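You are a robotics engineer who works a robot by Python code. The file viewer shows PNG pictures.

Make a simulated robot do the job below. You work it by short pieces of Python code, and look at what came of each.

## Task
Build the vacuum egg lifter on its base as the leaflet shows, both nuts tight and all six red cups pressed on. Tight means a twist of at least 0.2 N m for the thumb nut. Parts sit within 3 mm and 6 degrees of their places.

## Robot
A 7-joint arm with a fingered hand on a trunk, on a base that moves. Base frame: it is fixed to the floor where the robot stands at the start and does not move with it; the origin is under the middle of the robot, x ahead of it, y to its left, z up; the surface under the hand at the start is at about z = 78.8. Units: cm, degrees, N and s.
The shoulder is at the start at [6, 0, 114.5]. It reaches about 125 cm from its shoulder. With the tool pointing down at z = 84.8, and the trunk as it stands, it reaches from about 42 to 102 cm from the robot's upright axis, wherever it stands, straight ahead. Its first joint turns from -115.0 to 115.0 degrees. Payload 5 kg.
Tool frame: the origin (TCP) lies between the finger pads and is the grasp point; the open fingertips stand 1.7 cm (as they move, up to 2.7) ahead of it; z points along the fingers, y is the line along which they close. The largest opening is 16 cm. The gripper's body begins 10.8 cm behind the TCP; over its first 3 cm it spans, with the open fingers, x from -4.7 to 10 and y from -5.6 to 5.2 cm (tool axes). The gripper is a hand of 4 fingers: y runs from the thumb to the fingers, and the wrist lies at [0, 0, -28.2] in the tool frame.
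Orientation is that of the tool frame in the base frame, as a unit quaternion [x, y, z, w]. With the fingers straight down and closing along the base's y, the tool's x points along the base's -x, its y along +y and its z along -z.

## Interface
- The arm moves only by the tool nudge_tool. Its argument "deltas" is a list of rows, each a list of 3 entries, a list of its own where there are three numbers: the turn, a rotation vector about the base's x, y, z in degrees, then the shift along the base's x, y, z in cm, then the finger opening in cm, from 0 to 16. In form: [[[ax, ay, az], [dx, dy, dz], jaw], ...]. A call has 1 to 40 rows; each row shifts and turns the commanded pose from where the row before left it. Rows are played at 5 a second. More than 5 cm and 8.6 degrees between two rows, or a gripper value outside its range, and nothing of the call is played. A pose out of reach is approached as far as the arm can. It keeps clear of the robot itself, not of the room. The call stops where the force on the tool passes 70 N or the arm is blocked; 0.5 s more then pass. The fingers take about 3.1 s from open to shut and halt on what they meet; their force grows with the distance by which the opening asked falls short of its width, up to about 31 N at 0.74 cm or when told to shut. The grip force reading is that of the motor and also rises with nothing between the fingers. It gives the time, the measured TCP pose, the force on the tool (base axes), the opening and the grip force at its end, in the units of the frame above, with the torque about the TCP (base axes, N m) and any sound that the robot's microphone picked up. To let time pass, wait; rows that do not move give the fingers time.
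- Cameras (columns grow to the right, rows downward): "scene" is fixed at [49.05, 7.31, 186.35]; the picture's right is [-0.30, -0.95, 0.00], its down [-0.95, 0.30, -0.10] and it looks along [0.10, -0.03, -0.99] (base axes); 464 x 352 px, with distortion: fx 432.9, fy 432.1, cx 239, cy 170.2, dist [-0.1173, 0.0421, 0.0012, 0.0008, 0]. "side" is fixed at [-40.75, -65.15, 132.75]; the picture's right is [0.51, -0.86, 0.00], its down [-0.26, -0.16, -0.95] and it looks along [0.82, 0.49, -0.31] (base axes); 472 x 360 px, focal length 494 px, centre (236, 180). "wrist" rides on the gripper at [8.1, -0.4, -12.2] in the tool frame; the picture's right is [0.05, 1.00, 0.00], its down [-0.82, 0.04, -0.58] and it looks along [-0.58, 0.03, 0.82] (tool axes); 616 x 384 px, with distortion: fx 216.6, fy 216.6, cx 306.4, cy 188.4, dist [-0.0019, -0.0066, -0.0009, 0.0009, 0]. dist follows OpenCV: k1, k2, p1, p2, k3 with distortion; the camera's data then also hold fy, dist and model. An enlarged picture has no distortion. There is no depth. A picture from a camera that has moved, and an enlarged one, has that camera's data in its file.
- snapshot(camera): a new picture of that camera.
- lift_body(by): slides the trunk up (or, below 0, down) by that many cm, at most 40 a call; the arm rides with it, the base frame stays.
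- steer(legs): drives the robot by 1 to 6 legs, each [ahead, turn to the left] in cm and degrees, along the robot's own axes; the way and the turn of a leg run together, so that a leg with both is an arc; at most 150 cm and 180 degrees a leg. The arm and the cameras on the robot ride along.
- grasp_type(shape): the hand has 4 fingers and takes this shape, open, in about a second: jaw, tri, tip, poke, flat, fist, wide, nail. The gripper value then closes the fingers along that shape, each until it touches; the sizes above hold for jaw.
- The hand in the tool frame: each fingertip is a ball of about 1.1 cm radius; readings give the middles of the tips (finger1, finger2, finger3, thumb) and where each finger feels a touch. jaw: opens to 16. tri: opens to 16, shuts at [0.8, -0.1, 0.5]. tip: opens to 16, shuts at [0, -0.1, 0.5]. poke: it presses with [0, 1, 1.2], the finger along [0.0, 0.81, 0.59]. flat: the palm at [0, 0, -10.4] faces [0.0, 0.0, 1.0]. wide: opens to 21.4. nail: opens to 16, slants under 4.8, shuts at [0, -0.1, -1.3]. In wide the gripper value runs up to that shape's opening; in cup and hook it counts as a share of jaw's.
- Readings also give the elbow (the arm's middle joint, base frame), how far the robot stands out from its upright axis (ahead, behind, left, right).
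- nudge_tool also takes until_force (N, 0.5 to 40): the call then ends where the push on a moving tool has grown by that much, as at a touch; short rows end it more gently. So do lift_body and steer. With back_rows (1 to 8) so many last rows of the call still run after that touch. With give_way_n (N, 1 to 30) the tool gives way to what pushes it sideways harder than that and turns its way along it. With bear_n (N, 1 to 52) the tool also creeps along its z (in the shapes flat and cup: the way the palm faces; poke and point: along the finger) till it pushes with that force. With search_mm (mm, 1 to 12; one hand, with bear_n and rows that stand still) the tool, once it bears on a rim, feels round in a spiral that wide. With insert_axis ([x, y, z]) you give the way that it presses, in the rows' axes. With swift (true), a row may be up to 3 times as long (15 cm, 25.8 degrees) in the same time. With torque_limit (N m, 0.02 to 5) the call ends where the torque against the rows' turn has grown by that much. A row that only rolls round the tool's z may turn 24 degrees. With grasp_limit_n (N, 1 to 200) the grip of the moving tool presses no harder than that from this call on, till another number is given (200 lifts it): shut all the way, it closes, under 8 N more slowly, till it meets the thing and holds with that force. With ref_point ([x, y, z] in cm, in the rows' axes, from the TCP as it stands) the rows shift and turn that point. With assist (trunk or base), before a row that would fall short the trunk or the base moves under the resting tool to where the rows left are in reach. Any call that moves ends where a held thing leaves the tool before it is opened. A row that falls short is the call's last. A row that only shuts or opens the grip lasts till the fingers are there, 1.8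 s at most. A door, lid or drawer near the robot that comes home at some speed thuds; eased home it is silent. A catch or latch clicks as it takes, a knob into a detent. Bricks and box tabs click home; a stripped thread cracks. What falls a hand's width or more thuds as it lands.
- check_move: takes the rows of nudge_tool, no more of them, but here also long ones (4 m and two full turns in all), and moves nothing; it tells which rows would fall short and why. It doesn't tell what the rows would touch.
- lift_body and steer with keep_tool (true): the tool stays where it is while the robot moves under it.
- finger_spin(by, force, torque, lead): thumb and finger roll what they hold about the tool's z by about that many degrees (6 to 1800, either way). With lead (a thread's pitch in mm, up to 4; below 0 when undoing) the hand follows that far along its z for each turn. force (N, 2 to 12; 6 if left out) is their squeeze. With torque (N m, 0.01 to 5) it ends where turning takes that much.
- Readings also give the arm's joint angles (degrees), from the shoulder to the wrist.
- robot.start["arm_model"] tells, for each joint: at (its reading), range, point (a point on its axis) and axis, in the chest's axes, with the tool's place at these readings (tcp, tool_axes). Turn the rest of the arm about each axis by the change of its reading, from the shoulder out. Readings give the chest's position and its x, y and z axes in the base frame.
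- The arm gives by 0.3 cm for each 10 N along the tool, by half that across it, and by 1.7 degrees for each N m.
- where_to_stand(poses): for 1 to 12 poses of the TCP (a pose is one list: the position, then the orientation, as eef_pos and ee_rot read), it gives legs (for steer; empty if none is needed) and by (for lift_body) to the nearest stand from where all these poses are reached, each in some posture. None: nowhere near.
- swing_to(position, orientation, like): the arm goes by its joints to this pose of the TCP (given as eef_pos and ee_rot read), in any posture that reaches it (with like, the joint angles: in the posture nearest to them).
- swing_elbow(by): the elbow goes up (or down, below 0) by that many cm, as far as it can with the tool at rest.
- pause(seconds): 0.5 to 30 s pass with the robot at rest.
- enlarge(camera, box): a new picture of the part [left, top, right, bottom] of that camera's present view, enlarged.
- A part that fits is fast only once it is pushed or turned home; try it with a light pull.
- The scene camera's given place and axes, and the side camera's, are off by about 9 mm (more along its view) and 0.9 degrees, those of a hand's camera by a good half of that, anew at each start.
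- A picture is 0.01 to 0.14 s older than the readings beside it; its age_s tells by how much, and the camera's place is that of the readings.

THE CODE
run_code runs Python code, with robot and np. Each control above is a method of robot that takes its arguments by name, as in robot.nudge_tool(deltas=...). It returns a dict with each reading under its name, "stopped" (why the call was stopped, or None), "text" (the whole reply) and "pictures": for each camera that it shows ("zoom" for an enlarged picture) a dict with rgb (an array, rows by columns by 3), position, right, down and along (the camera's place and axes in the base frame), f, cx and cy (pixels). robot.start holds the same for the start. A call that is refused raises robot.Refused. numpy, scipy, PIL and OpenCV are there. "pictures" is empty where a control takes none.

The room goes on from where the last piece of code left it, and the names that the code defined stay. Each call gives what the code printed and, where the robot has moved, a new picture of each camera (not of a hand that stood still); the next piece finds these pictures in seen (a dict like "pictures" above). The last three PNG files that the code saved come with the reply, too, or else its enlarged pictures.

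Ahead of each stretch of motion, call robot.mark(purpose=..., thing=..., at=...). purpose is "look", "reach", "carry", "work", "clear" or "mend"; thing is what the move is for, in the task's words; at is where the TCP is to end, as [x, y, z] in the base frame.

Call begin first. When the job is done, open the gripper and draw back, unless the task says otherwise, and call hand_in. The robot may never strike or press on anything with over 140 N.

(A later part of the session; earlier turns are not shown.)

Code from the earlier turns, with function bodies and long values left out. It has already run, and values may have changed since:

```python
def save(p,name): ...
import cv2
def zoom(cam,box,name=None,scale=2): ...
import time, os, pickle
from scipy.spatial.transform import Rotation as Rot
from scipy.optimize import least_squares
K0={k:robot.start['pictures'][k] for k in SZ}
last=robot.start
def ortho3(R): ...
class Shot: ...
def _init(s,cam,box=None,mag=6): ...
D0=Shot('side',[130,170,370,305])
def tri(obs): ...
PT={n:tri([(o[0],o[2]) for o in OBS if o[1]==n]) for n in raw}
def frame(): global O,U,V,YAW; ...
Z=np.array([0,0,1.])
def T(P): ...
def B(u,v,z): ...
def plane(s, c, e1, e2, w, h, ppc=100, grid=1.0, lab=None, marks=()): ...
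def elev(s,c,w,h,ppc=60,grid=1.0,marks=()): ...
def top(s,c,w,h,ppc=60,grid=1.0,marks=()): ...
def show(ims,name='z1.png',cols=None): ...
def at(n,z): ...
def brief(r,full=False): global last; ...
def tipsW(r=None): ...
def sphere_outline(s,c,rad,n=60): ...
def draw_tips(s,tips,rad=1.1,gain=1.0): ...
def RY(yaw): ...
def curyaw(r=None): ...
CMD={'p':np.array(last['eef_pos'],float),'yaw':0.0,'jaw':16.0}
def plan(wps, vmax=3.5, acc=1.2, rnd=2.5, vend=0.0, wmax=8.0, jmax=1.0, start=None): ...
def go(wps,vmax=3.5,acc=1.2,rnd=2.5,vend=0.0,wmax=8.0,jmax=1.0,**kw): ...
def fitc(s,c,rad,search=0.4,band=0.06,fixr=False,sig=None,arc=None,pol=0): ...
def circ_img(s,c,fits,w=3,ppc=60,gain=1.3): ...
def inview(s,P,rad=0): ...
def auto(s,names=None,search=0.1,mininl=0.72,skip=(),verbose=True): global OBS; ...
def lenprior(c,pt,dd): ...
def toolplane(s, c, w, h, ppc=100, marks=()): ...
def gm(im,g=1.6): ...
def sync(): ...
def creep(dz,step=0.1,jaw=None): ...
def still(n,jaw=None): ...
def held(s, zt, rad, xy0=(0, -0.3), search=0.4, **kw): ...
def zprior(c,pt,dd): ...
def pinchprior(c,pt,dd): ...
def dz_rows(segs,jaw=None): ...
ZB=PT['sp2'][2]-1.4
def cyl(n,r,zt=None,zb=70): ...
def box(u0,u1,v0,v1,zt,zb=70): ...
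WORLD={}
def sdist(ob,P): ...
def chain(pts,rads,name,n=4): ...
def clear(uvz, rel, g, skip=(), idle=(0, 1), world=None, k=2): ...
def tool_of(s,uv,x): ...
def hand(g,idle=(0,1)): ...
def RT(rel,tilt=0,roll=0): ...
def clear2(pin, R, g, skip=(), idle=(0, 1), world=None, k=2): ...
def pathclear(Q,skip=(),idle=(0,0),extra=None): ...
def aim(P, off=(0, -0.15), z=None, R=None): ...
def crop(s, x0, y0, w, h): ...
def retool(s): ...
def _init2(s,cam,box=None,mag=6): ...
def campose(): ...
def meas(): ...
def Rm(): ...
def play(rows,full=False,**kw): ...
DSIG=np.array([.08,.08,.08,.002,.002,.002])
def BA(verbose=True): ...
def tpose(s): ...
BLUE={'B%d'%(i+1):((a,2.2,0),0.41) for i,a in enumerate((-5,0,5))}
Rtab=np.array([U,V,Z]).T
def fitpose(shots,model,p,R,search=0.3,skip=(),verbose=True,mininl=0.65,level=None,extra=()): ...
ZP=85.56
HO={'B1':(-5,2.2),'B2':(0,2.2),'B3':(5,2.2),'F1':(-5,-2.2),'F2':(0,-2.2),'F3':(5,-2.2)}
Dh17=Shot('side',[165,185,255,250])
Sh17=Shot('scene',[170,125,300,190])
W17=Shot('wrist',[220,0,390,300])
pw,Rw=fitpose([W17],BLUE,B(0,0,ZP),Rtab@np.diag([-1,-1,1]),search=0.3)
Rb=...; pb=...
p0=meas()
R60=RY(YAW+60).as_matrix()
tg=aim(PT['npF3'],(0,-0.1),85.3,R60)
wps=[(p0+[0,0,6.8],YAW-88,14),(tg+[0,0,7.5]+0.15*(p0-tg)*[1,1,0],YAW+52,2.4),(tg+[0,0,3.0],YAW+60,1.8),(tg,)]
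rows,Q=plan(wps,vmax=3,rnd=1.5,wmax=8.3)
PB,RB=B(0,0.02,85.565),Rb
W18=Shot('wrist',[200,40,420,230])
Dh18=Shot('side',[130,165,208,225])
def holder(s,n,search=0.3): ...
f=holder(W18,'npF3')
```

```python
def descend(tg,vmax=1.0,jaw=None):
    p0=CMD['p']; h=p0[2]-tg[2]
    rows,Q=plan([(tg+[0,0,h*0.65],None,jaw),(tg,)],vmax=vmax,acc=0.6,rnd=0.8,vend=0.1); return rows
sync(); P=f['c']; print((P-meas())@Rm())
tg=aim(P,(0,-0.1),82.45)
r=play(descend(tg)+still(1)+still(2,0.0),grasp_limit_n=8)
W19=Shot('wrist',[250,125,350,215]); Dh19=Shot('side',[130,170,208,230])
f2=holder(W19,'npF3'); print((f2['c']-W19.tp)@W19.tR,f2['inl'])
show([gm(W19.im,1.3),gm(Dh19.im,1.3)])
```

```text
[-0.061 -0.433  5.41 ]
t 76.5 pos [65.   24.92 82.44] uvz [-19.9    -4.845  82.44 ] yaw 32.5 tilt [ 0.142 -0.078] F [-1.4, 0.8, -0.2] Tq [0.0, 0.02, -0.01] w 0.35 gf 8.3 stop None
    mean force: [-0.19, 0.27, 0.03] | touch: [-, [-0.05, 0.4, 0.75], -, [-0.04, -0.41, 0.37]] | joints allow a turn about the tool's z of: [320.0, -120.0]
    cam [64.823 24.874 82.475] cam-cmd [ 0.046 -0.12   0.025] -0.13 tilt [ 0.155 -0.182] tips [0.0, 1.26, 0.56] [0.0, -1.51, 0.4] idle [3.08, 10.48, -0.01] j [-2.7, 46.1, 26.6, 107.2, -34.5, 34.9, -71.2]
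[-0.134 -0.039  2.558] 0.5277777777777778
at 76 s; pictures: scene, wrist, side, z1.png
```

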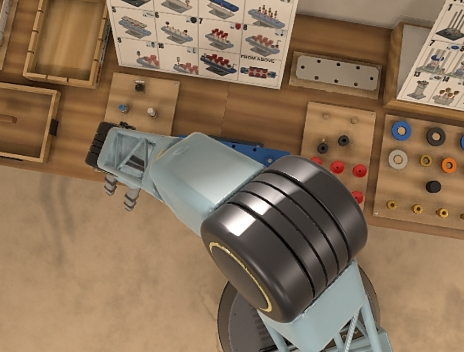

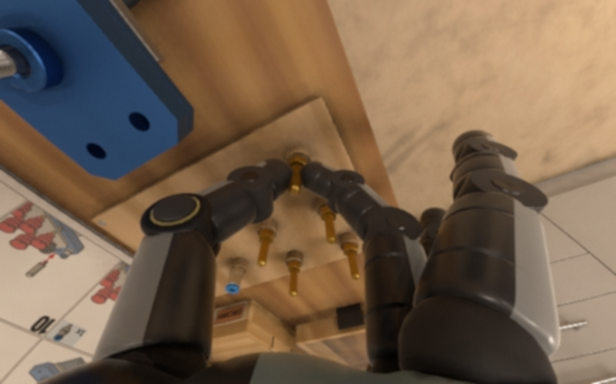

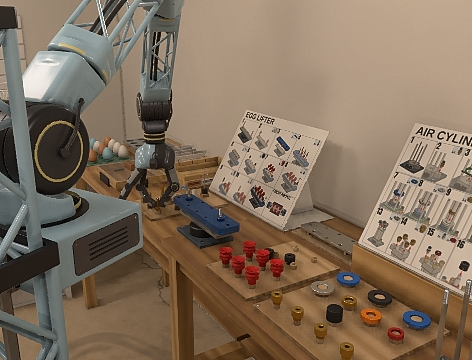

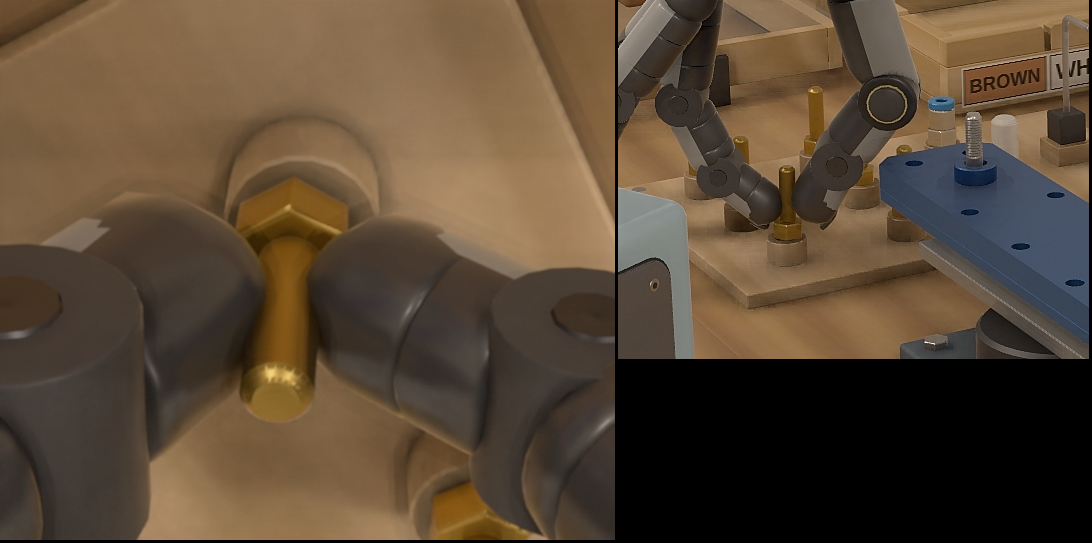

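```python
def hole(n): a,b=HO[n]; return PB+a*U+b*V
robot.mark(purpose='carry',thing='brass nipple',at=list(hole('B1')+[0,0,2.55]))
sync(); p0=meas(); tg=aim(hole('B1'),(-0.1,-0.1),89.9,R60)
def arc(p0,tg,ztop,yaw=None,jaw=None,up=2.0,vmax=3.3,acc=0.7,rnd=3.0):
    a=p0.copy(); a[2]=ztop; b=tg.copy(); b[2]=ztop
    return plan([(a,),(b,yaw,jaw),(tg,)],vmax=vmax,acc=acc,rnd=rnd,wmax=8.3)
rows,Q=arc(p0,tg,93.3); print(len(rows),pathclear(Q,idle=(0,1),skip=['npF3','npF3h']))
r=play(rows)
W20=Shot('wrist',[200,40,420,230]); Dh20=Shot('side',[165,165,243,225])
show([gm(crop(W20,240,110,120,110),1.3),gm(cv2.resize(Dh20.im,None,fx=2,fy=2,interpolation=cv2.INTER_CUBIC),1.3)])
```

```text
15 [((1.6, 'studL', 'finger'), array([-5. ,  2.1, 89.9])), ((1.66, 'studL', 'finger'), array([-5. ,  2.1, 90. ]))]
t 79.8 pos [64.31  8.62 89.85] uvz [-5.113  2.048 89.85 ] yaw 32.5 tilt [ 0.142 -0.078] F [-0.6, -0.5, -0.3] Tq [-0.02, -0.01, 0.02] w 0.32 gf 7.9 stop None
    touch: [-, [0.01, 0.38, 0.58], -, [-0.05, -0.48, 0.38]] | joints allow a turn about the tool's z of: [340.0, -110.0]
    cam [64.006  8.616 89.836] cam-cmd [-0.267  0.145 -0.064] -0.19 tilt [ 0.051 -0.138] tips [0.0, 1.26, 0.56] [-0.01, -1.41, 0.42] idle [2.93, 9.42, 0.37] j [16.1, 36.1, 30.7, 115.0, -30.4, 36.8, -87.8]
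at 80 s; pictures: scene, wrist, side, z1.png
```

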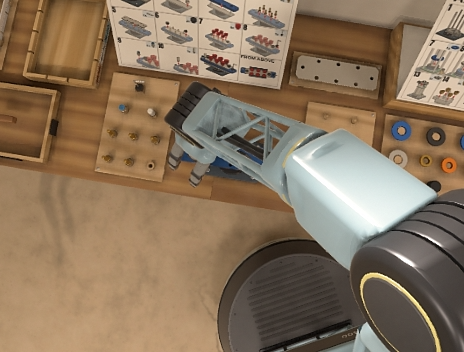

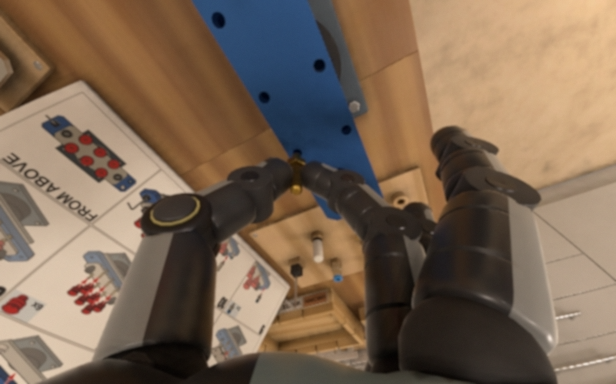

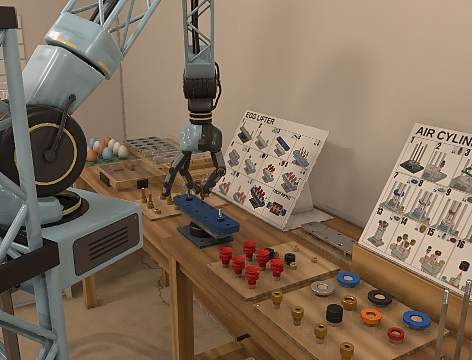

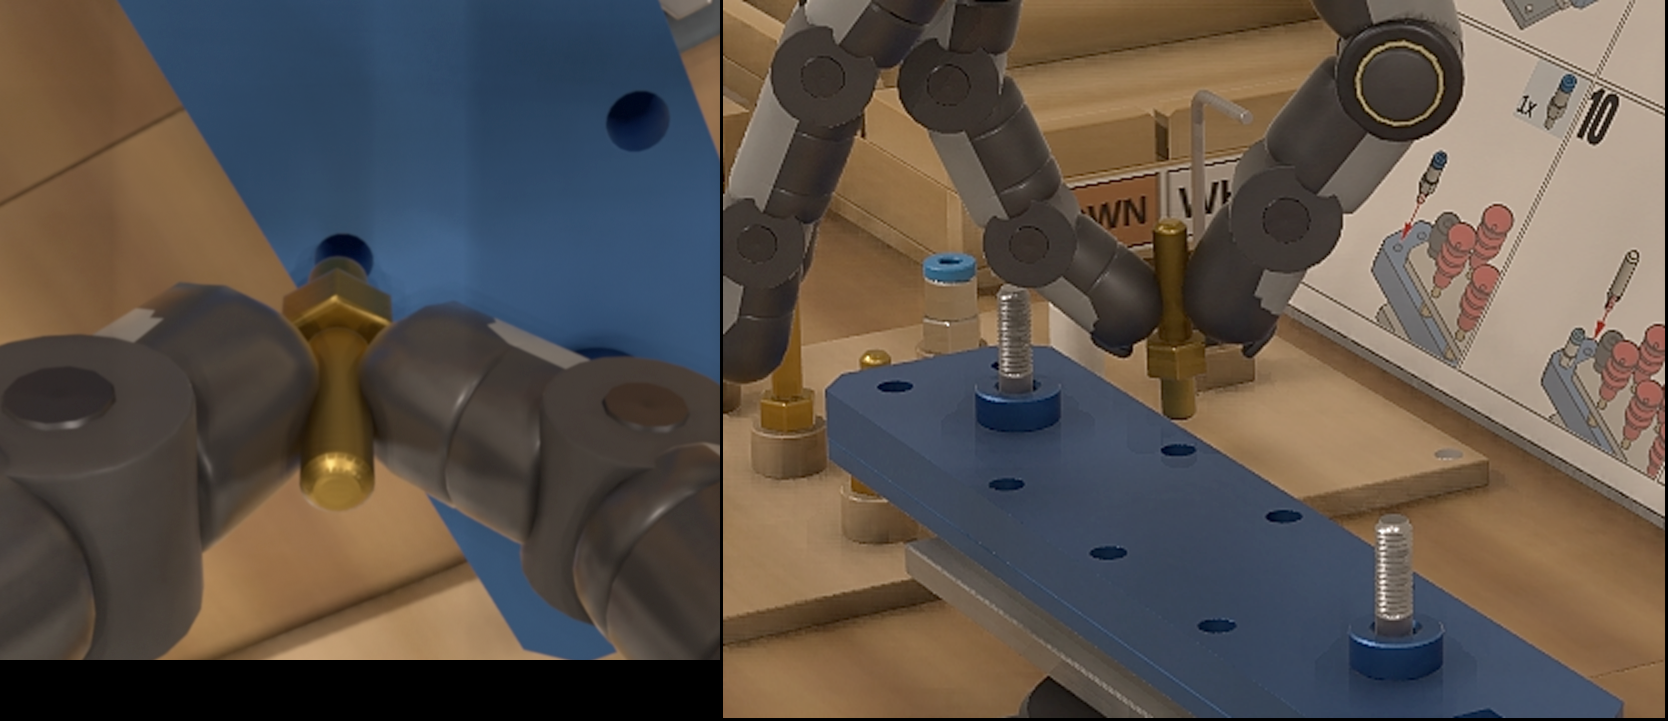

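```python
BLUEH={k:v for k,v in BLUE.items() if k[0] in 'BFE'}
def locate(s,names,pts,rad=0.41,search=0.35,verbose=True):
    # set the shot's own pose error from known circles
    for it in range(2):
        ob=[]
        for n,c in zip(names,pts):
            r_=rad if np.isscalar(rad) else rad[names.index(n)]
            if not inview(s,c,r_): continue
            f=fitc(s,c,r_,search=search if it==0 else 0.06)
            if f is None or f['inl']<0.7 or abs(f['r']-r_)>0.045: continue
            ob.append((n,c,f['uv'],max(0.35,0.01/f['res'])))
        def res(d): return np.concatenate([(s.projn(c,None,d)*s.f+[s.cx,s.cy]-uv)/sg for n,c,uv,sg in ob]+[d/DSIG])
        s.d=least_squares(res,s.d,loss='soft_l1',x_scale=DSIG).x
    if verbose: print('locate',[(n,round(float(np.linalg.norm(s.proj(c)-uv)),1)) for n,c,uv,sg in ob],s.d[:3],np.degrees(s.d[3:]))
    return len(ob)
W20=Shot('wrist',[200,0,420,230])
hn=list(HO); locate(W20,hn,[hole(n) for n in hn])
tp_,tR_=tpose(W20); c=tp_+tR_@[-0.1,-0.1,2.55]
for n in hn:
    f=fitc(Dh20,hole(n),0.41,search=0.2); print(n,None if f is None else (T(f['c'])-T(hole(n)),round(f['inl'],2)))
show([gm(elev(Dh20,c+[0,0,0.8],3.5,7,130,0.5,[hole('B1'),c]),1.4),gm(elev(D0,at('npF3',81.2),3.5,7,130,0.5,[PT['npF3']]),1.2),gm(top(W20,hole('B1'),4,4,150,0.5,[hole('B1'),c,c-0.8*Z,c+3.62*Z]),1.5)])
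```

```text
locate [('B2', 0.1), ('B3', 0.1), ('F1', 0.1), ('F2', 0.3)] [ 0.17  -0.049 -0.026] [ 0.    -0.017  0.019]
B1 (array([-0.037,  0.013,  0.   ]), np.float64(1.0))
B2 (array([-0.038,  0.017,  0.   ]), np.float64(1.0))
B3 (array([-0.262,  0.094,  0.   ]), np.float64(0.72))
F1 (array([-0.03,  0.02,  0.  ]), np.float64(1.0))
F2 (array([-0.027,  0.017,  0.   ]), np.float64(0.97))
F3 (array([-0.026,  0.018,  0.   ]), np.float64(0.88))
at 80 s; pictures: z1.png
```

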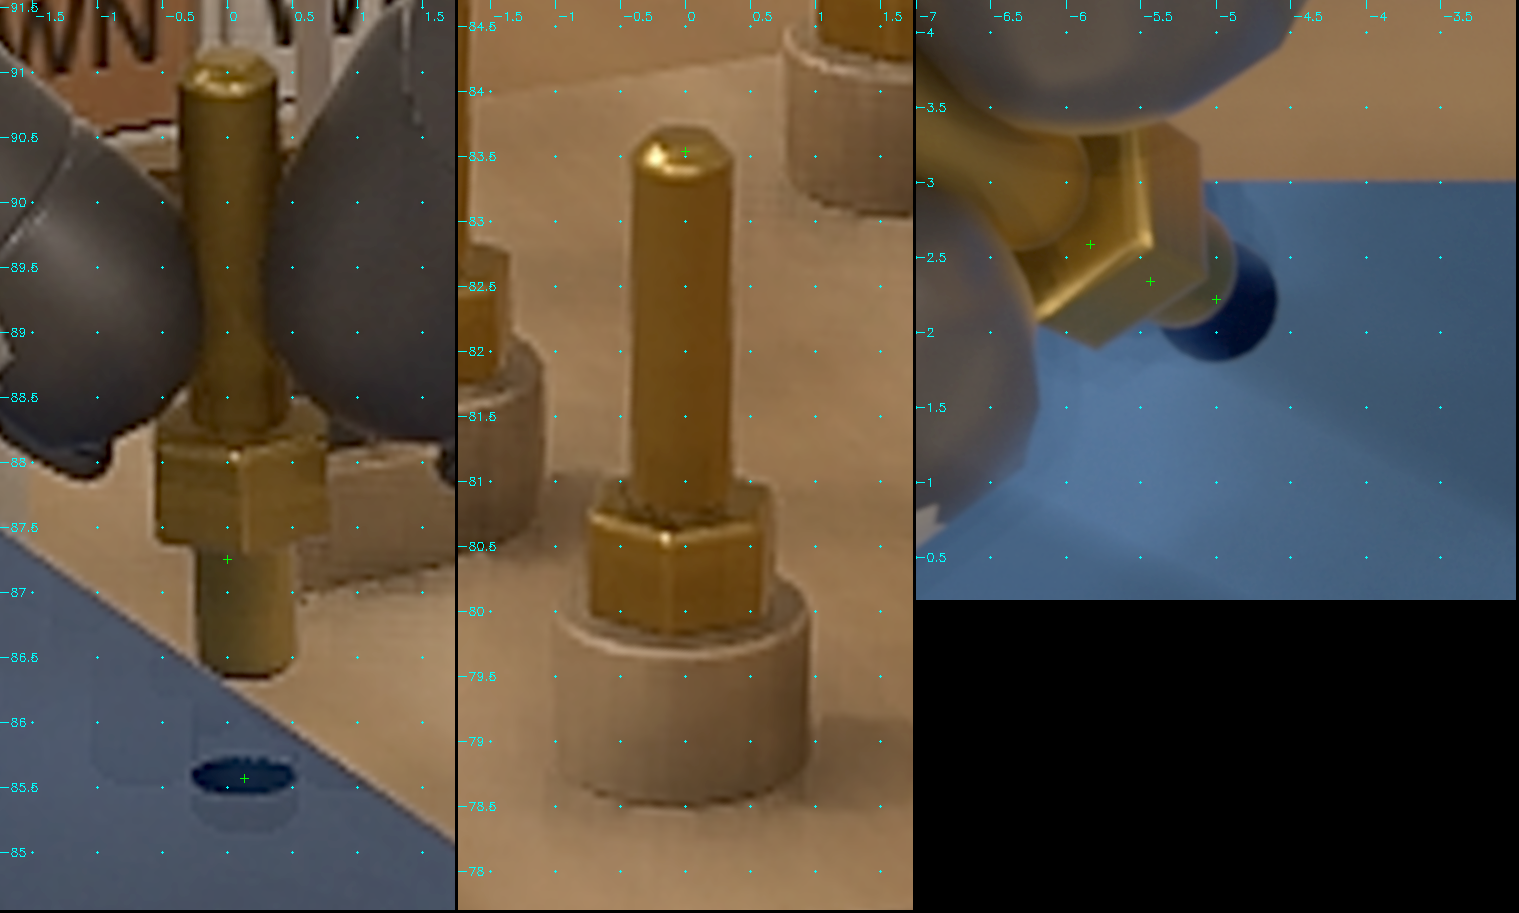

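```python
def axisR(t):  # t: lean of the axis in world x,y
    a=np.array([t[0],t[1],1.0]); a/=np.linalg.norm(a); v=np.cross(Z,a); n=np.linalg.norm(v)
    return np.eye(3) if n<1e-9 else Rot.from_rotvec(v/n*np.arcsin(n)).as_matrix()
def outline_pts(s,p,R,spec):
    th=np.linspace(0,2*np.pi,180,endpoint=False); out=[]
    up=s.proj(p+R[:,2]*0.1)-s.proj(p); up/=np.linalg.norm(up); rt=np.array([-up[1],up[0]])
    def ring(r,z): return np.c_[r*np.cos(th),r*np.sin(th),np.full(len(th),z)]
    for e in spec:
        if e[0]=='side':
            for z in np.linspace(e[2],e[3],e[4] if len(e)>4 else 6):
                m=ring(e[1],z); uv=s.proj(p+m@R.T)
                for sg in (e[5] if len(e)>5 else (-1,1)): out.append((m[(uv@(sg*rt)).argmax()],sg*rt))
        else:  # ('cap',profile,angle0,angle1,n): 0 = up the axis, 180 = down
            m=np.vstack([ring(r,z) for r,z in e[1]]); uv=s.proj(p+m@R.T)
            for a in np.radians(np.linspace(e[2],e[3],e[4])):
                n=np.cos(a)*up+np.sin(a)*rt; out.append((m[(uv@n).argmax()],n))
    return np.array([o[0] for o in out]),np.array([o[1] for o in out])
def edge_img(s,sig):
    if not hasattr(s,'_g'): s._g={}
    if sig not in s._g:
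        im=np.sqrt(s.im.astype(np.float32)+4); im=cv2.GaussianBlur(im,(0,0),sig)
        s._g[sig]=(cv2.Sobel(im,cv2.CV_32F,1,0),cv2.Sobel(im,cv2.CV_32F,0,1))
    return s._g[sig]
def gradat(s,uv,n,sig):
    gx,gy=edge_img(s,sig); x=(uv[...,0]-0.5).astype(np.float32); y=(uv[...,1]-0.5).astype(np.float32)
    g=cv2.remap(gx,x,y,cv2.INTER_LINEAR)*n[...,0:1]+cv2.remap(gy,x,y,cv2.INTER_LINEAR)*n[...,1:2]
    return np.linalg.norm(g,axis=-1)
def fitrev(views,p,t=(0,0),search=0.25,tsig=0.1,zsig=1.0,verbose=True):
    p=np.array(p,float); t=np.array(t,float); p_0=p.copy(); t_0=t.copy()
    ppcs=[s.f/((p-s.pose()[0])@s.pose()[1][:,2]) for s,_ in views]
    # coarse: best shift of the whole outline
    if search>0.06:
        g=np.arange(-search,search+1e-6,0.03); gz=g if zsig>0.1 else np.array([0.]); D=np.stack(np.meshgrid(g,g,gz),-1).reshape(-1,3); sc=0
        for (s,spec),ppc in zip(views,ppcs):
            R=axisR(t); m,n=outline_pts(s,p,R,spec); uv=s.proj(p+m@R.T+D[:,None,:])
            v=np.sqrt(gradat(s,uv,np.broadcast_to(n,uv.shape),2.0 if ppc>50 else 0.8)).mean(1); sc=sc+v/v.mean()
        p=p+D[sc.argmax()]
    for band in (0.1,0.06,0.04):
        ob=[]
        for (s,spec),ppc in zip(views,ppcs):
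            R=axisR(t); m,n=outline_pts(s,p,R,spec); uv=s.proj(p+m@R.T); b=max(band*ppc,1.6)
            o=np.arange(-b,b+1e-6,0.2); q=uv[:,None,:]+o[None,:,None]*n[:,None,:]
            g=gradat(s,q,np.broadcast_to(n[:,None,:],q.shape),1.2 if ppc>50 else 0.6); j=g.argmax(1); ok=(j>0)&(j<len(o)-1)
            ob.append((s,m[ok],n[ok],q[np.arange(len(j)),j][ok],max(0.4,0.012*ppc),len(j)))
        def res(x):
            R=axisR(x[3:]); return np.concatenate([((s.proj(x[:3]+m@R.T)-e)*n).sum(1)/sg for s,m,n,e,sg,_ in ob]+[(x[3:]-t_0)/tsig,[(x[2]-p_0[2])/zsig]])
        so=least_squares(res,np.r_[p,t],loss='cauchy'); p,t=so.x[:3],so.x[3:]
    R=axisR(t)
    if verbose: print('fit',T(p),'lean(u,v) deg',np.degrees([t@U[:2],t@V[:2]]),[(s.cam,int((np.abs(((s.proj(p+m@R.T)-e)*n).sum(1))<2*sg).sum()),N) for s,m,n,e,sg,N in ob])
    return p,t
def drawfit(s,spec,p,t,zc=1.0,half=3.0,size=480,g=1.4):
    R=axisR(t); m,n=outline_pts(s,p,R,spec); uv=s.proj(p+m@R.T); c=s.proj(p+zc*R[:,2]); ppc=s.f/((p-s.pose()[0])@s.pose()[1][:,2]); k=size/(2*half*ppc)
    M=np.array([[k,0,size/2-k*(c[0]-0.5)],[0,k,size/2-k*(c[1]-0.5)]]); im=gm(cv2.warpAffine(s.im,M,(size,size),flags=cv2.INTER_CUBIC),g)
    for q in (uv-c)*k+size/2: cv2.circle(im,(int(round(q[0])),int(round(q[1]))),1,(0,255,0),-1)
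    return im
NTOP=[(0.385,3.42),(0.33,3.54),(0.23,3.6)]; NBOT=[(0.385,-0.97),(0.31,-1.05)]
NIP={'wrist':[('side',0.385,2.9,3.35,4),('cap',NTOP,-80,80,11),('cap',NBOT,125,235,11)],
     'side':[('side',0.385,2.9,3.35,4),('cap',NTOP,-60,60,7),('side',0.385,-0.9,-0.3,6),('cap',NBOT,140,220,7)]}
pn,tn=fitrev([(W20,NIP['wrist']),(Dh20,NIP['side'])],c+[0,0,0.2])
tip=pn+axisR(tn)@[0,0,-1.05]; print('tip',T(tip),'hole',T(hole('B1')),'in tool',(pn-tp_)@tR_)
show([drawfit(W20,NIP['wrist'],pn,tn,1.3,2),drawfit(Dh20,NIP['side'],pn,tn,1.3,3)])
```

```text
fit [-4.85   2.132 87.539] lean(u,v) deg [-1.556 -1.407] [('wrist', 27, 30), ('side', 28, 34)]
tip [-4.822  2.158 86.489] hole [-5.     2.22  85.565] in tool [ 0.042 -0.227  2.273]
at 80 s; pictures: z1.png
```

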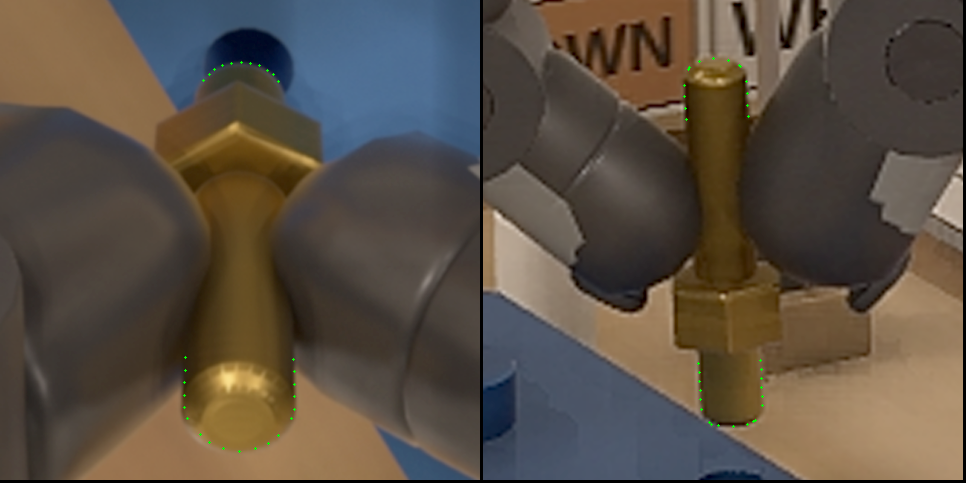

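```python
d=hole('B1')-tip; d[2]=0
rows=[[[0,0,0],list(d*0.7+[0,0,-0.3]),0.0],[[0,0,0],list(d*0.3+[0,0,-0.3]),0.0]]
r=play(rows)
def measure_part(spec,hp,t0,pts,names,rad=0.41,sidebox=None,wbox=(200,0,420,230),zc=1.3,half=(2,3),**kw):
    W=Shot('wrist',list(wbox)); locate(W,names,pts,rad); tp_,tR_=tpose(W); c=tp_+tR_@hp
    uv=(D0.projn(c+[0,0,0.8])*K0['side']['f']+[236,180]); D=Shot('side',[uv[0]-39,uv[1]-30,uv[0]+39,uv[1]+29.9])
    p,t=fitrev([(W,spec['wrist']),(D,spec['side'])],c,t0,**kw); print('in tool',(p-tp_)@tR_)
    show([drawfit(W,spec['wrist'],p,t,zc,half[0],400),drawfit(D,spec['side'],p,t,zc,half[1],400)])
    return p,t,W,D
hpn=(pn-tp_)@tR_
pn,tn,W21,D21=measure_part(NIP,hpn,tn,[hole(n) for n in hn],hn,search=0.1)
tip=pn+axisR(tn)@[0,0,-1.05]; print('tip-hole',T(tip)-T(hole('B1')))
```

```text
t 80.6 pos [64.47  8.69 89.25] uvz [-5.249  2.158 89.25 ] yaw 32.5 tilt [ 0.174 -0.188] F [-0.5, -0.2, 0.0] Tq [0.05, -0.04, 0.02] w 0.32 gf 8.3 stop None
    touch: [-, [-0.03, 0.43, 0.59], -, [0.01, -0.41, 0.42]] | joints allow a turn about the tool's z of: [340.0, -110.0]
    cam [64.374  8.634 89.219] cam-cmd [-0.036  0.033 -0.081] -0.09 tilt [ 0.174 -0.156] tips [0.0, 1.26, 0.56] [-0.01, -1.41, 0.42] idle [2.93, 9.42, 0.37] j [15.6, 36.7, 30.3, 114.8, -30.8, 36.4, -87.5]
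locate [('B2', 0.1), ('B3', 0.2), ('F1', 0.1), ('F2', 0.2)] [-0.047  0.078 -0.007] [ 0.021  0.003 -0.028]
fit [-5.036  2.196 86.964] lean(u,v) deg [-1.565 -1.519] [('wrist', 27, 30), ('side', 28, 34)]
in tool [ 0.058 -0.227  2.249]
tip-hole [-0.008  0.004  0.35 ]
at 81 s; pictures: scene, wrist, side, z1.png
```

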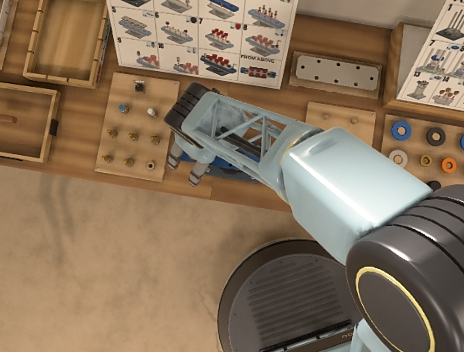

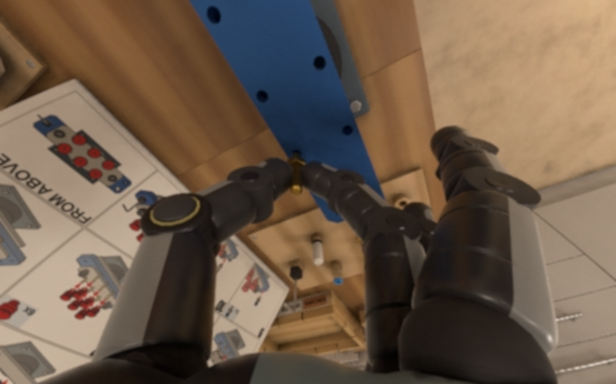

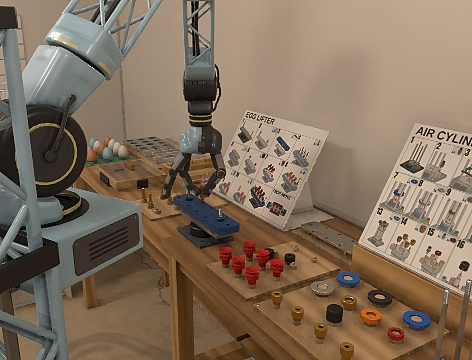

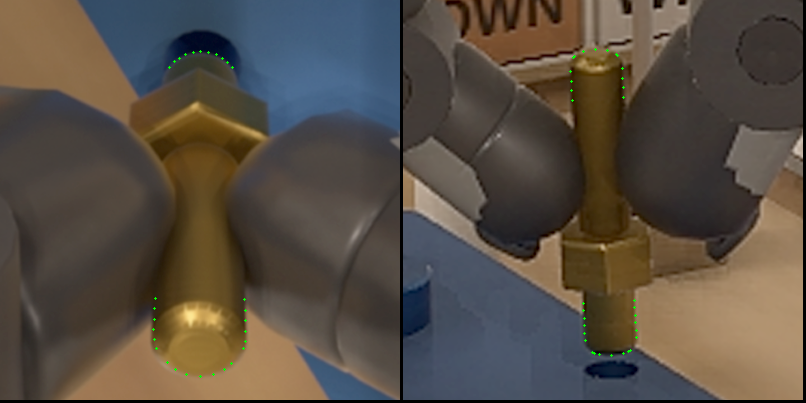

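```python
def play(rows,full=False,**kw):
    r=robot.nudge_tool(deltas=rows,**kw); brief(r,full)
    CMD['jaw']=rows[-1][2]
    m,R=campose(); cy=np.degrees(np.arctan2(-R[0,1],R[1,1])); m2=(m+np.array(r['eef_pos']))/2
    if any(k in kw for k in('bear_n','give_way_n','search_mm')):
        CMD['p']=m2.copy(); CMD['yaw']+= (cy-CMD['yaw']+180)%360-180
    elif r['stopped']:
        import re
        k=re.search(r'row (\d+)',r['stopped']); k=int(k.group(1)) if k else len(rows)
        CMD['p']=CMD['p']+np.sum([x[1] for x in rows[:k]],axis=0); CMD['p'][2]=m2[2]; CMD['yaw']+=sum(x[0][2] for x in rows[:k])
    else:
        CMD['p']=CMD['p']+np.sum([x[1] for x in rows],axis=0); CMD['yaw']+=sum(x[0][2] for x in rows)
    print('    read-cmd',m2-CMD['p'],'%.2f'%((cy-CMD['yaw']+180)%360-180),'tips',r['fingertips'][1],r['fingertips'][3],'idle',r['fingertips'][0])
    return r
def brief(r,full=False):
    global last
    last=r
    if full: print(r['text']); return r
    print('t',r['t'],'uvz',T(np.array(r['eef_pos'])),'rel %.1f'%((curyaw(r)-YAW+180)%360-180),'F',r['wrist_force'],'Tq',r['torque'],'w',r['width'],'gf',r['gripper_force'])
    std=('t:','eef_pos','ee_rot','wrist_force','torque:','width','gripper_force','shape','fingertips','joint angles','elbow','trunk travel','robot x','stands out','chest ','joints allow')
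    ex=[l[:230] for l in r['text'].split('\n') if not l.startswith(std)]
    if ex: print('   ',' | '.join(ex))
    return r
CMD['p']=tpose(W21)[0]
r=play(dz_rows([(-1.7,0.14)]),until_force=4)
pn,tn,W22,D22=measure_part({'wrist':NIP['wrist'][:2],'side':NIP['side'][:2]},hpn,tn,[hole(n) for n in hn],hn,search=0.1)
```

```text
t 83.8 uvz [-5.29   2.215 87.79 ] rel 59.9 F [-1.4, -0.4, 2.3] Tq [0.03, 0.03, -0.02] w 0.33 gf 7.6
    touch: [-, [-0.06, 0.45, 0.57], -, [-0.01, -0.35, 0.38]] | stopped in row 12: the force on the tool changed by as much as was asked; the commanded pose now lies on the row's line, as far along as the tool got
    read-cmd [ 0.099 -0.01   0.   ] -0.10 tips [0.0, 1.26, 0.56] [-0.01, -1.41, 0.42] idle [2.93, 9.42, 0.37]
locate [('B2', 0.3), ('F1', 0.4), ('F2', 0.2)] [ 0.042 -0.044 -0.102] [ 0.001 -0.011 -0.02 ]
fit [-4.992  2.203 85.632] lean(u,v) deg [-1.305 -0.9  ] [('wrist', 16, 19), ('side', 14, 15)]
in tool [ 0.087 -0.199  2.168]
at 84 s; pictures: scene, wrist, side, z1.png
```

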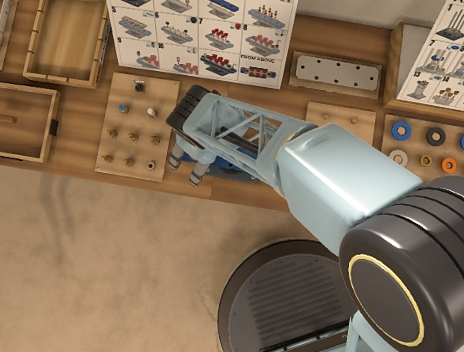

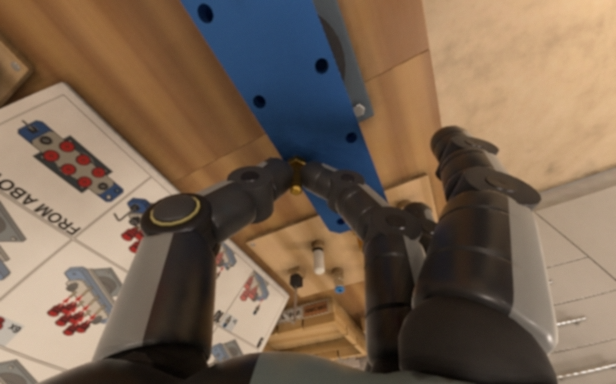

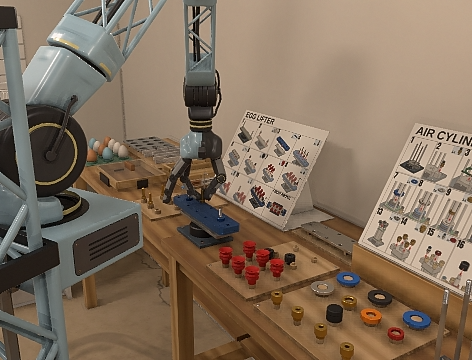

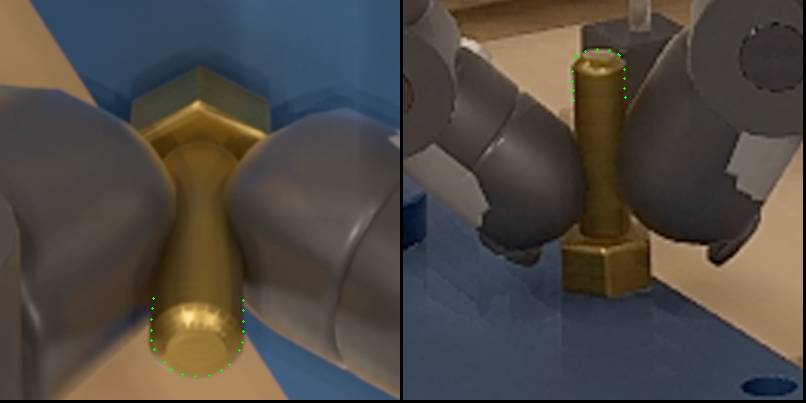

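```python
def addnip(n):
    a,b=HO[n]; WORLD['h'+n]=('c',a,b,0.42,ZP+3.65,70); WORLD['hx'+n]=('c',a,b,0.75,ZP+0.7,70)
def next_nipple(src,dst):
    global hpn,pn,tn,Wl,Dl_
    robot.mark(purpose='clear',thing='brass nipple',at=list(CMD['p']+[0,0,4]))
    play(still(1,1.8))
    tg=aim(PT['np'+src],(0,-0.1),82.55,R60); p0=CMD['p'].copy()
    a=p0.copy(); a[2]=92.3; b=tg.copy(); b[2]=92.0
    rows,Q=plan([(a,),(b,),(tg+[0,0,2.6],)],vmax=3.3,acc=0.8,rnd=2.5,vend=0.8)
    pc=pathclear(Q,skip=['np'+src]); print(pc); assert pc[0][0][0]>0.1
    robot.mark(purpose='reach',thing='brass nipple',at=list(tg))
    rows+=[[[0,0,0],[0,0,-z],1.8] for z in(0.9,0.8,0.55,0.35)]+still(1,1.8)+still(2,0.0)
    r=play(rows,grasp_limit_n=8)
    assert 0.15<r['width']<0.7 and r['gripper_force']>4 and not r['stopped']
    WORLD.pop('np'+src)
    robot.mark(purpose='carry',thing='brass nipple',at=list(hole(dst)+[0,0,2.3]))
    tg=aim(hole(dst),(0.05,-0.2),89.7,R60)
    rows,Q=arc(CMD['p'].copy(),tg,93.6,rnd=2.5); print(pathclear(Q,idle=(0,1),skip=['np'+src+'h']))
    r=play(rows); assert not r['stopped']
    free=[n for n in hn if 'h'+n not in WORLD and n!=dst]
    pn,tn,Wl,Dl_=measure_part(NIP,np.array([0.05,-0.2,2.35]),(0,0),[hole(n) for n in free],free,search=0.3)
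    tip=pn+axisR(tn)@[0,0,-1.05]; print('tip-hole',T(tip)-T(hole(dst)))
CMD['p']=tpose(W22)[0]; addnip('B1'); WORLD.pop('npF3')
next_nipple('F2','F1')
```

```text
t 85.3 uvz [-5.295  2.224 87.74 ] rel 59.9 F [0.4, -0.1, -0.2] Tq [0.01, 0.0, -0.01] w 1.71 gf 0.0
    mean force: [-0.11, -0.17, 0.78]
    read-cmd [ 0.082  0.032 -0.04 ] -0.18 tips [-0.01, 2.08, 0.69] [-0.05, -2.24, 0.4] idle [2.99, 12.32, -1.26]
[((0.28, 'hB1', 'thumb'), array([-5.2,  2.1, 88.1])), ((0.28, 'hB1', 'thumb'), array([-5.2,  2.1, 88.4]))]
t 90.3 uvz [-25.386  -4.953  82.36 ] rel 59.9 F [0.5, 1.3, 0.7] Tq [0.04, 0.02, -0.01] w 0.42 gf 8.3
    mean force: [-0.24, 0.51, 0.23] | touch: [-, [-0.04, 0.27, 0.65], -, [0.05, -0.5, 0.31]]
    read-cmd [ 0.073 -0.001 -0.164] -0.05 tips [0.01, 1.15, 0.56] [0.02, -1.47, 0.43] idle [3.05, 11.47, -0.63]
[((1.27, 'hB1', 'thumb'), array([-5.1, -2.3, 89.7])), ((1.31, 'hB1', 'thumb'), array([-5.1, -2.3, 89.8]))]
t 94.0 uvz [-5.402 -2.259 89.46 ] rel 59.9 F [0.4, -1.0, -0.5] Tq [0.03, 0.03, 0.0] w 0.46 gf 7.8
    touch: [-, [0.06, 0.35, 0.62], -, [-0.02, -0.62, 0.39]]
    read-cmd [ 0.089  0.174 -0.186] -0.18 tips [0.01, 1.15, 0.56] [0.03, -1.48, 0.32] idle [2.97, 9.54, 0.48]
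locate [('B2', 0.0), ('F2', 0.0), ('F3', 0.0)] [-0.02  -0.1    0.003] [-0.01   0.003 -0.005]
fit [-5.067 -2.202 87.352] lean(u,v) deg [ 0.218 -1.509] [('wrist', 20, 30), ('side', 12, 34)]
in tool [ 0.012 -0.197  2.22 ]
tip-hole [-0.071  0.006  0.737]
at 94 s; pictures: scene, wrist, side, z1.png
```

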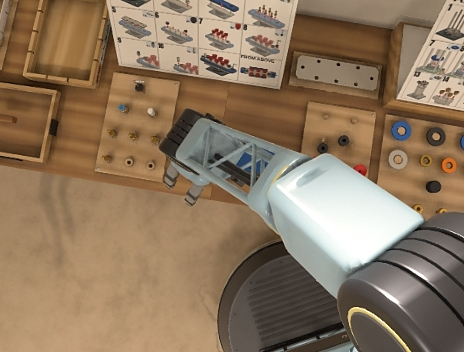

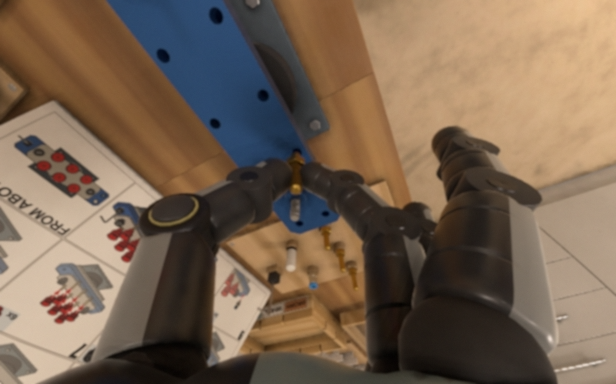

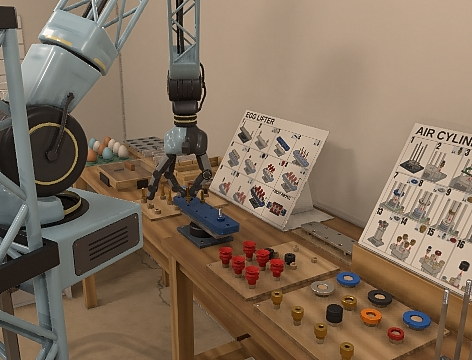

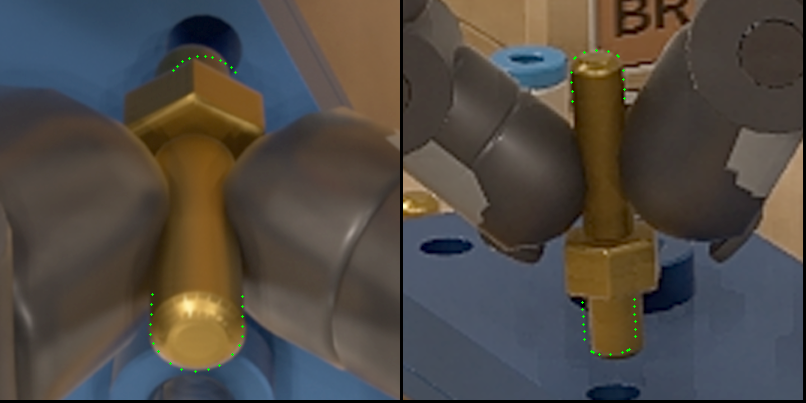

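```python
def score(views,p,t):
    sc=0
    for s,spec in views:
        ppc=s.f/((p-s.pose()[0])@s.pose()[1][:,2]); R=axisR(t); m,n=outline_pts(s,p,R,spec); uv=s.proj(p+m@R.T)
        sc+=np.log(np.sqrt(gradat(s,uv[None],n[None],1.2 if ppc>50 else 0.6)).mean())
    return sc
def fitrev_multi(views,c,pivot=1.8,lean=0.08,search=0.24,zsig=1.0,n=5):
    out=[]
    for a in np.linspace(-lean,lean,n):
        for b in np.linspace(-lean,lean,n):
            t=np.array([a,b]); p=c+pivot*Z-pivot*axisR(t)[:,2]
            p,t=fitrev(views,p,t,search=search,verbose=False,zsig=zsig); out.append((score(views,p,t),p,t))
    out.sort(key=lambda o:-o[0]); return fitrev(views,out[0][1],out[0][2],search=0,zsig=zsig)
def measure_part(spec,hp,pts,names,rad=0.41,wbox=(200,0,420,230),zc=1.3,half=(2,3),multi=True,t0=(0,0),**kw):
    W=Shot('wrist',list(wbox)); locate(W,names,pts,rad); tp_,tR_=tpose(W); c=tp_+tR_@hp
    uv=(D0.projn(c+[0,0,zc*0.7])*K0['side']['f']+[236,180]); D=Shot('side',[uv[0]-39,uv[1]-30,uv[0]+39,uv[1]+29.9])
    views=[(W,spec['wrist']),(D,spec['side'])]
    p,t=fitrev_multi(views,c,**kw) if multi else fitrev(views,c,t0,**kw); print('in tool',(p-tp_)@tR_)
    show([drawfit(W,spec['wrist'],p,t,zc,half[0],400),drawfit(D,spec['side'],p,t,zc,half[1],400)])
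    CMD['p']=tp_.copy()
    return p,t,W,D
t0=time.time()
free=['B2','B3','F2','F3']
pn,tn,Wl,Dl_=measure_part(NIP,np.array([0.05,-0.2,2.3]),[hole(n) for n in free],free)
tip=pn+axisR(tn)@[0,0,-1.05]; print('tip-hole',T(tip)-T(hole('F1')),time.time()-t0)
```

```text
locate [('B2', 0.0), ('F2', 0.0), ('F3', 0.0)] [-0.021 -0.1    0.002] [-0.01   0.004 -0.002]
fit [-4.957 -2.164 87.289] lean(u,v) deg [-2.514 -1.924] [('wrist', 21, 30), ('side', 26, 34)]
in tool [ 0.088 -0.285  2.282]
tip-hole [0.089 0.052 0.675] 13.9142427444458
at 94 s; pictures: z1.png
```

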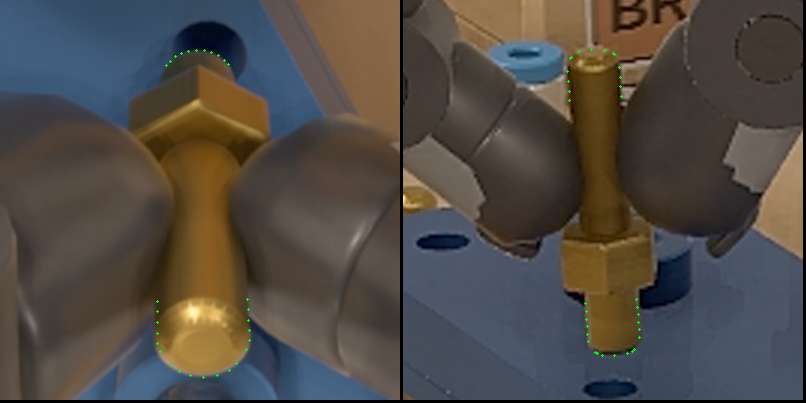

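```python
def insert(tip,target,depth,force=4,over=0.3,step=0.14,jaw=0.0):
    d=target-tip; gap=-d[2]; d=d*[1,1,0]
    h=max(gap-0.25,0.1)
    rows=[[[0,0,0],list(d*0.7+[0,0,-h/2]),jaw],[[0,0,0],list(d*0.3+[0,0,-h/2]),jaw]]+creep(-(gap-h+depth+over),step,jaw)
    z0=CMD['p'][2]; r=play(rows,until_force=force); print('went',z0-CMD['p'][2],'expected',gap+depth); return z0-CMD['p'][2]-(gap+depth)
def seat_check(n):
    c=hole(n); uv=(D0.projn(c+[0,0,1])*K0['side']['f']+[236,180]); D=Shot('side',[uv[0]-39,uv[1]-30,uv[0]+39,uv[1]+29.9])
    return gm(elev(D,c+[0,0,1.6],4,5,80,0.5,[c,c+3.6*Z]),1.4)
e=insert(tip,hole('F1'),1.05); show(seat_check('F1'))
```

```text
t 97.3 uvz [-5.392 -2.366 87.72 ] rel 59.9 F [-0.4, 0.0, 1.6] Tq [-0.01, 0.02, 0.01] w 0.48 gf 8.0
    touch: [-, [-0.01, 0.31, 0.62], -, [0.02, -0.47, 0.39]] | stopped in row 13: the force on the tool changed by as much as was asked; the commanded pose now lies on the row's line, as far along as the tool got
    read-cmd [0.075 0.03  0.   ] -0.10 tips [0.01, 1.15, 0.56] [0.03, -1.48, 0.32] idle [2.97, 9.54, 0.48]
went 1.856924908265924 expected 1.7253905813516355
at 97 s; pictures: scene, wrist, side, z1.png
```

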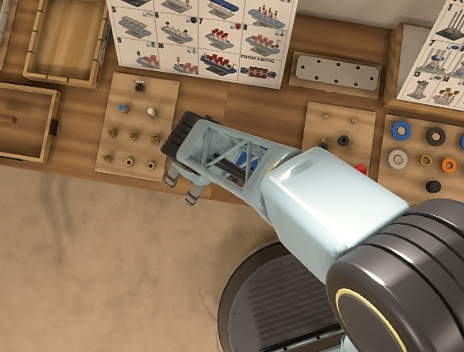

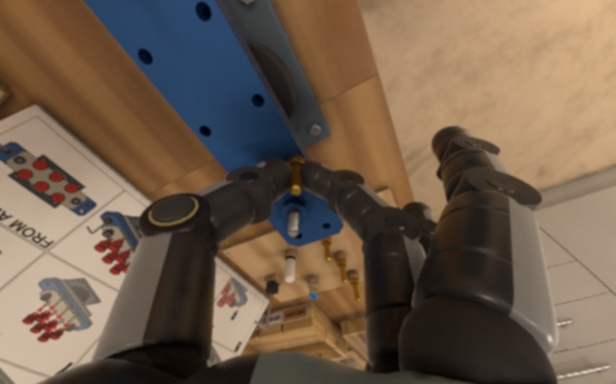

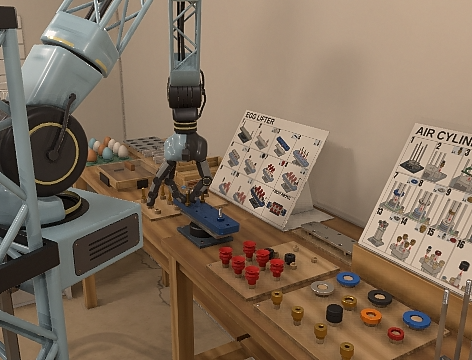

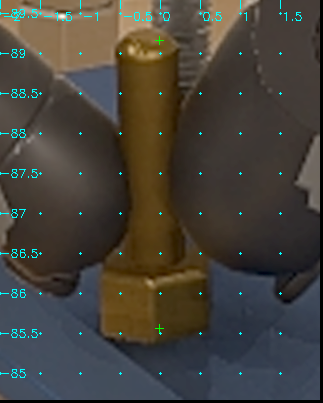

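```python
def next_nipple(src,dst):
    global pn,tn,Wl,Dl_,tip
    robot.mark(purpose='clear',thing='brass nipple',at=list(CMD['p']+[0,0,4]))
    play(still(1,1.8))
    tg=aim(PT['np'+src],(0,-0.1),82.65,R60); p0=CMD['p'].copy()
    a=p0.copy(); a[2]=92.5; b=tg.copy(); b[2]=92.0
    rows,Q=plan([(a,),(b,),(tg+[0,0,2.6],)],vmax=3.3,acc=0.8,rnd=2.0,vend=0.8)
    pc=pathclear(Q,skip=['np'+src]); print(pc[0]); assert pc[0][0][0]>0.1
    robot.mark(purpose='reach',thing='brass nipple',at=list(tg))
    rows+=[[[0,0,0],[0,0,-z],1.8] for z in(0.9,0.8,0.55,0.35)]+still(1,1.8)+still(2,0.0)
    r=play(rows,grasp_limit_n=8)
    assert 0.15<r['width']<0.7 and r['gripper_force']>4 and not r['stopped']
    WORLD.pop('np'+src)
    robot.mark(purpose='carry',thing='brass nipple',at=list(hole(dst)+[0,0,2.3]))
    tg=aim(hole(dst),(0.08,-0.25),89.9,R60)
    rows,Q=arc(CMD['p'].copy(),tg,94.2,rnd=2.0); print(pathclear(Q,idle=(0,1),skip=['np'+src+'h'])[0])
    r=play(rows); assert not r['stopped']
    free=[n for n in hn if 'h'+n not in WORLD and n!=dst]
    names=free+['sq']; pts=[hole(n) for n in free]+[B(8.8,0.02,ZP+0.765)]
    pn,tn,Wl,Dl_=measure_part(NIP,np.array([0.08,-0.25,2.35]),pts,names,rad=[0.41]*len(free)+[0.98])
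    tip=pn+axisR(tn)@[0,0,-1.05]; print('tip-hole',T(tip)-T(hole(dst)))
addnip('F1')
next_nipple('F1','B2')
```

```text
t 98.8 uvz [-5.406 -2.34  87.77 ] rel 59.9 F [0.4, -0.3, 0.2] Tq [-0.01, -0.01, 0.02] w 1.89 gf 0.1
    mean force: [-0.13, -0.26, 0.68]
    read-cmd [0.107 0.033 0.014] -0.18 tips [0.0, 2.03, 0.76] [-0.05, -2.16, 0.37] idle [2.99, 12.35, -1.4]
((0.16, 'hF1', 'thumb'), array([-5.3, -2.4, 88. ]))
t 104.6 uvz [-30.932  -4.969  82.76 ] rel 59.9 F [-0.2, 0.3, -0.1] Tq [0.0, -0.03, 0.01] w 0.32 gf 8.3
    mean force: [-0.33, 0.13, 0.17] | touch: [-, [0.08, 0.3, 0.62], -, [0.11, -0.48, 0.37]]
    read-cmd [0.132 0.035 0.065] -0.11 tips [-0.03, 1.03, 0.53] [-0.05, -1.5, 0.42] idle [2.99, 10.7, -0.09]
((1.94, 'hF1', 'idle'), array([-0.2,  2. , 89.9]))
t 109.1 uvz [-0.253  2.147 90.   ] rel 59.9 F [0.3, -0.1, -0.5] Tq [0.0, 0.03, 0.02] w 0.32 gf 8.1
    touch: [-, [0.15, 0.37, 0.6], -, [0.07, -0.5, 0.38]]
    read-cmd [ 0.156 -0.014  0.034] -0.04 tips [-0.03, 1.03, 0.53] [-0.05, -1.5, 0.42] idle [3.05, 9.85, 0.36]
locate [('B3', 0.1), ('F2', 0.3), ('F3', 0.2)] [-0.096  0.042  0.056] [ 0.015  0.016 -0.041]
fit [ 0.02   2.244 87.445] lean(u,v) deg [-0.52  -1.207] [('wrist', 25, 30), ('side', 33, 34)]
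in tool [ 0.174 -0.231  2.48 ]
tip-hole [0.03  0.046 0.83 ]
at 109 s; pictures: scene, wrist, side, z1.png
```

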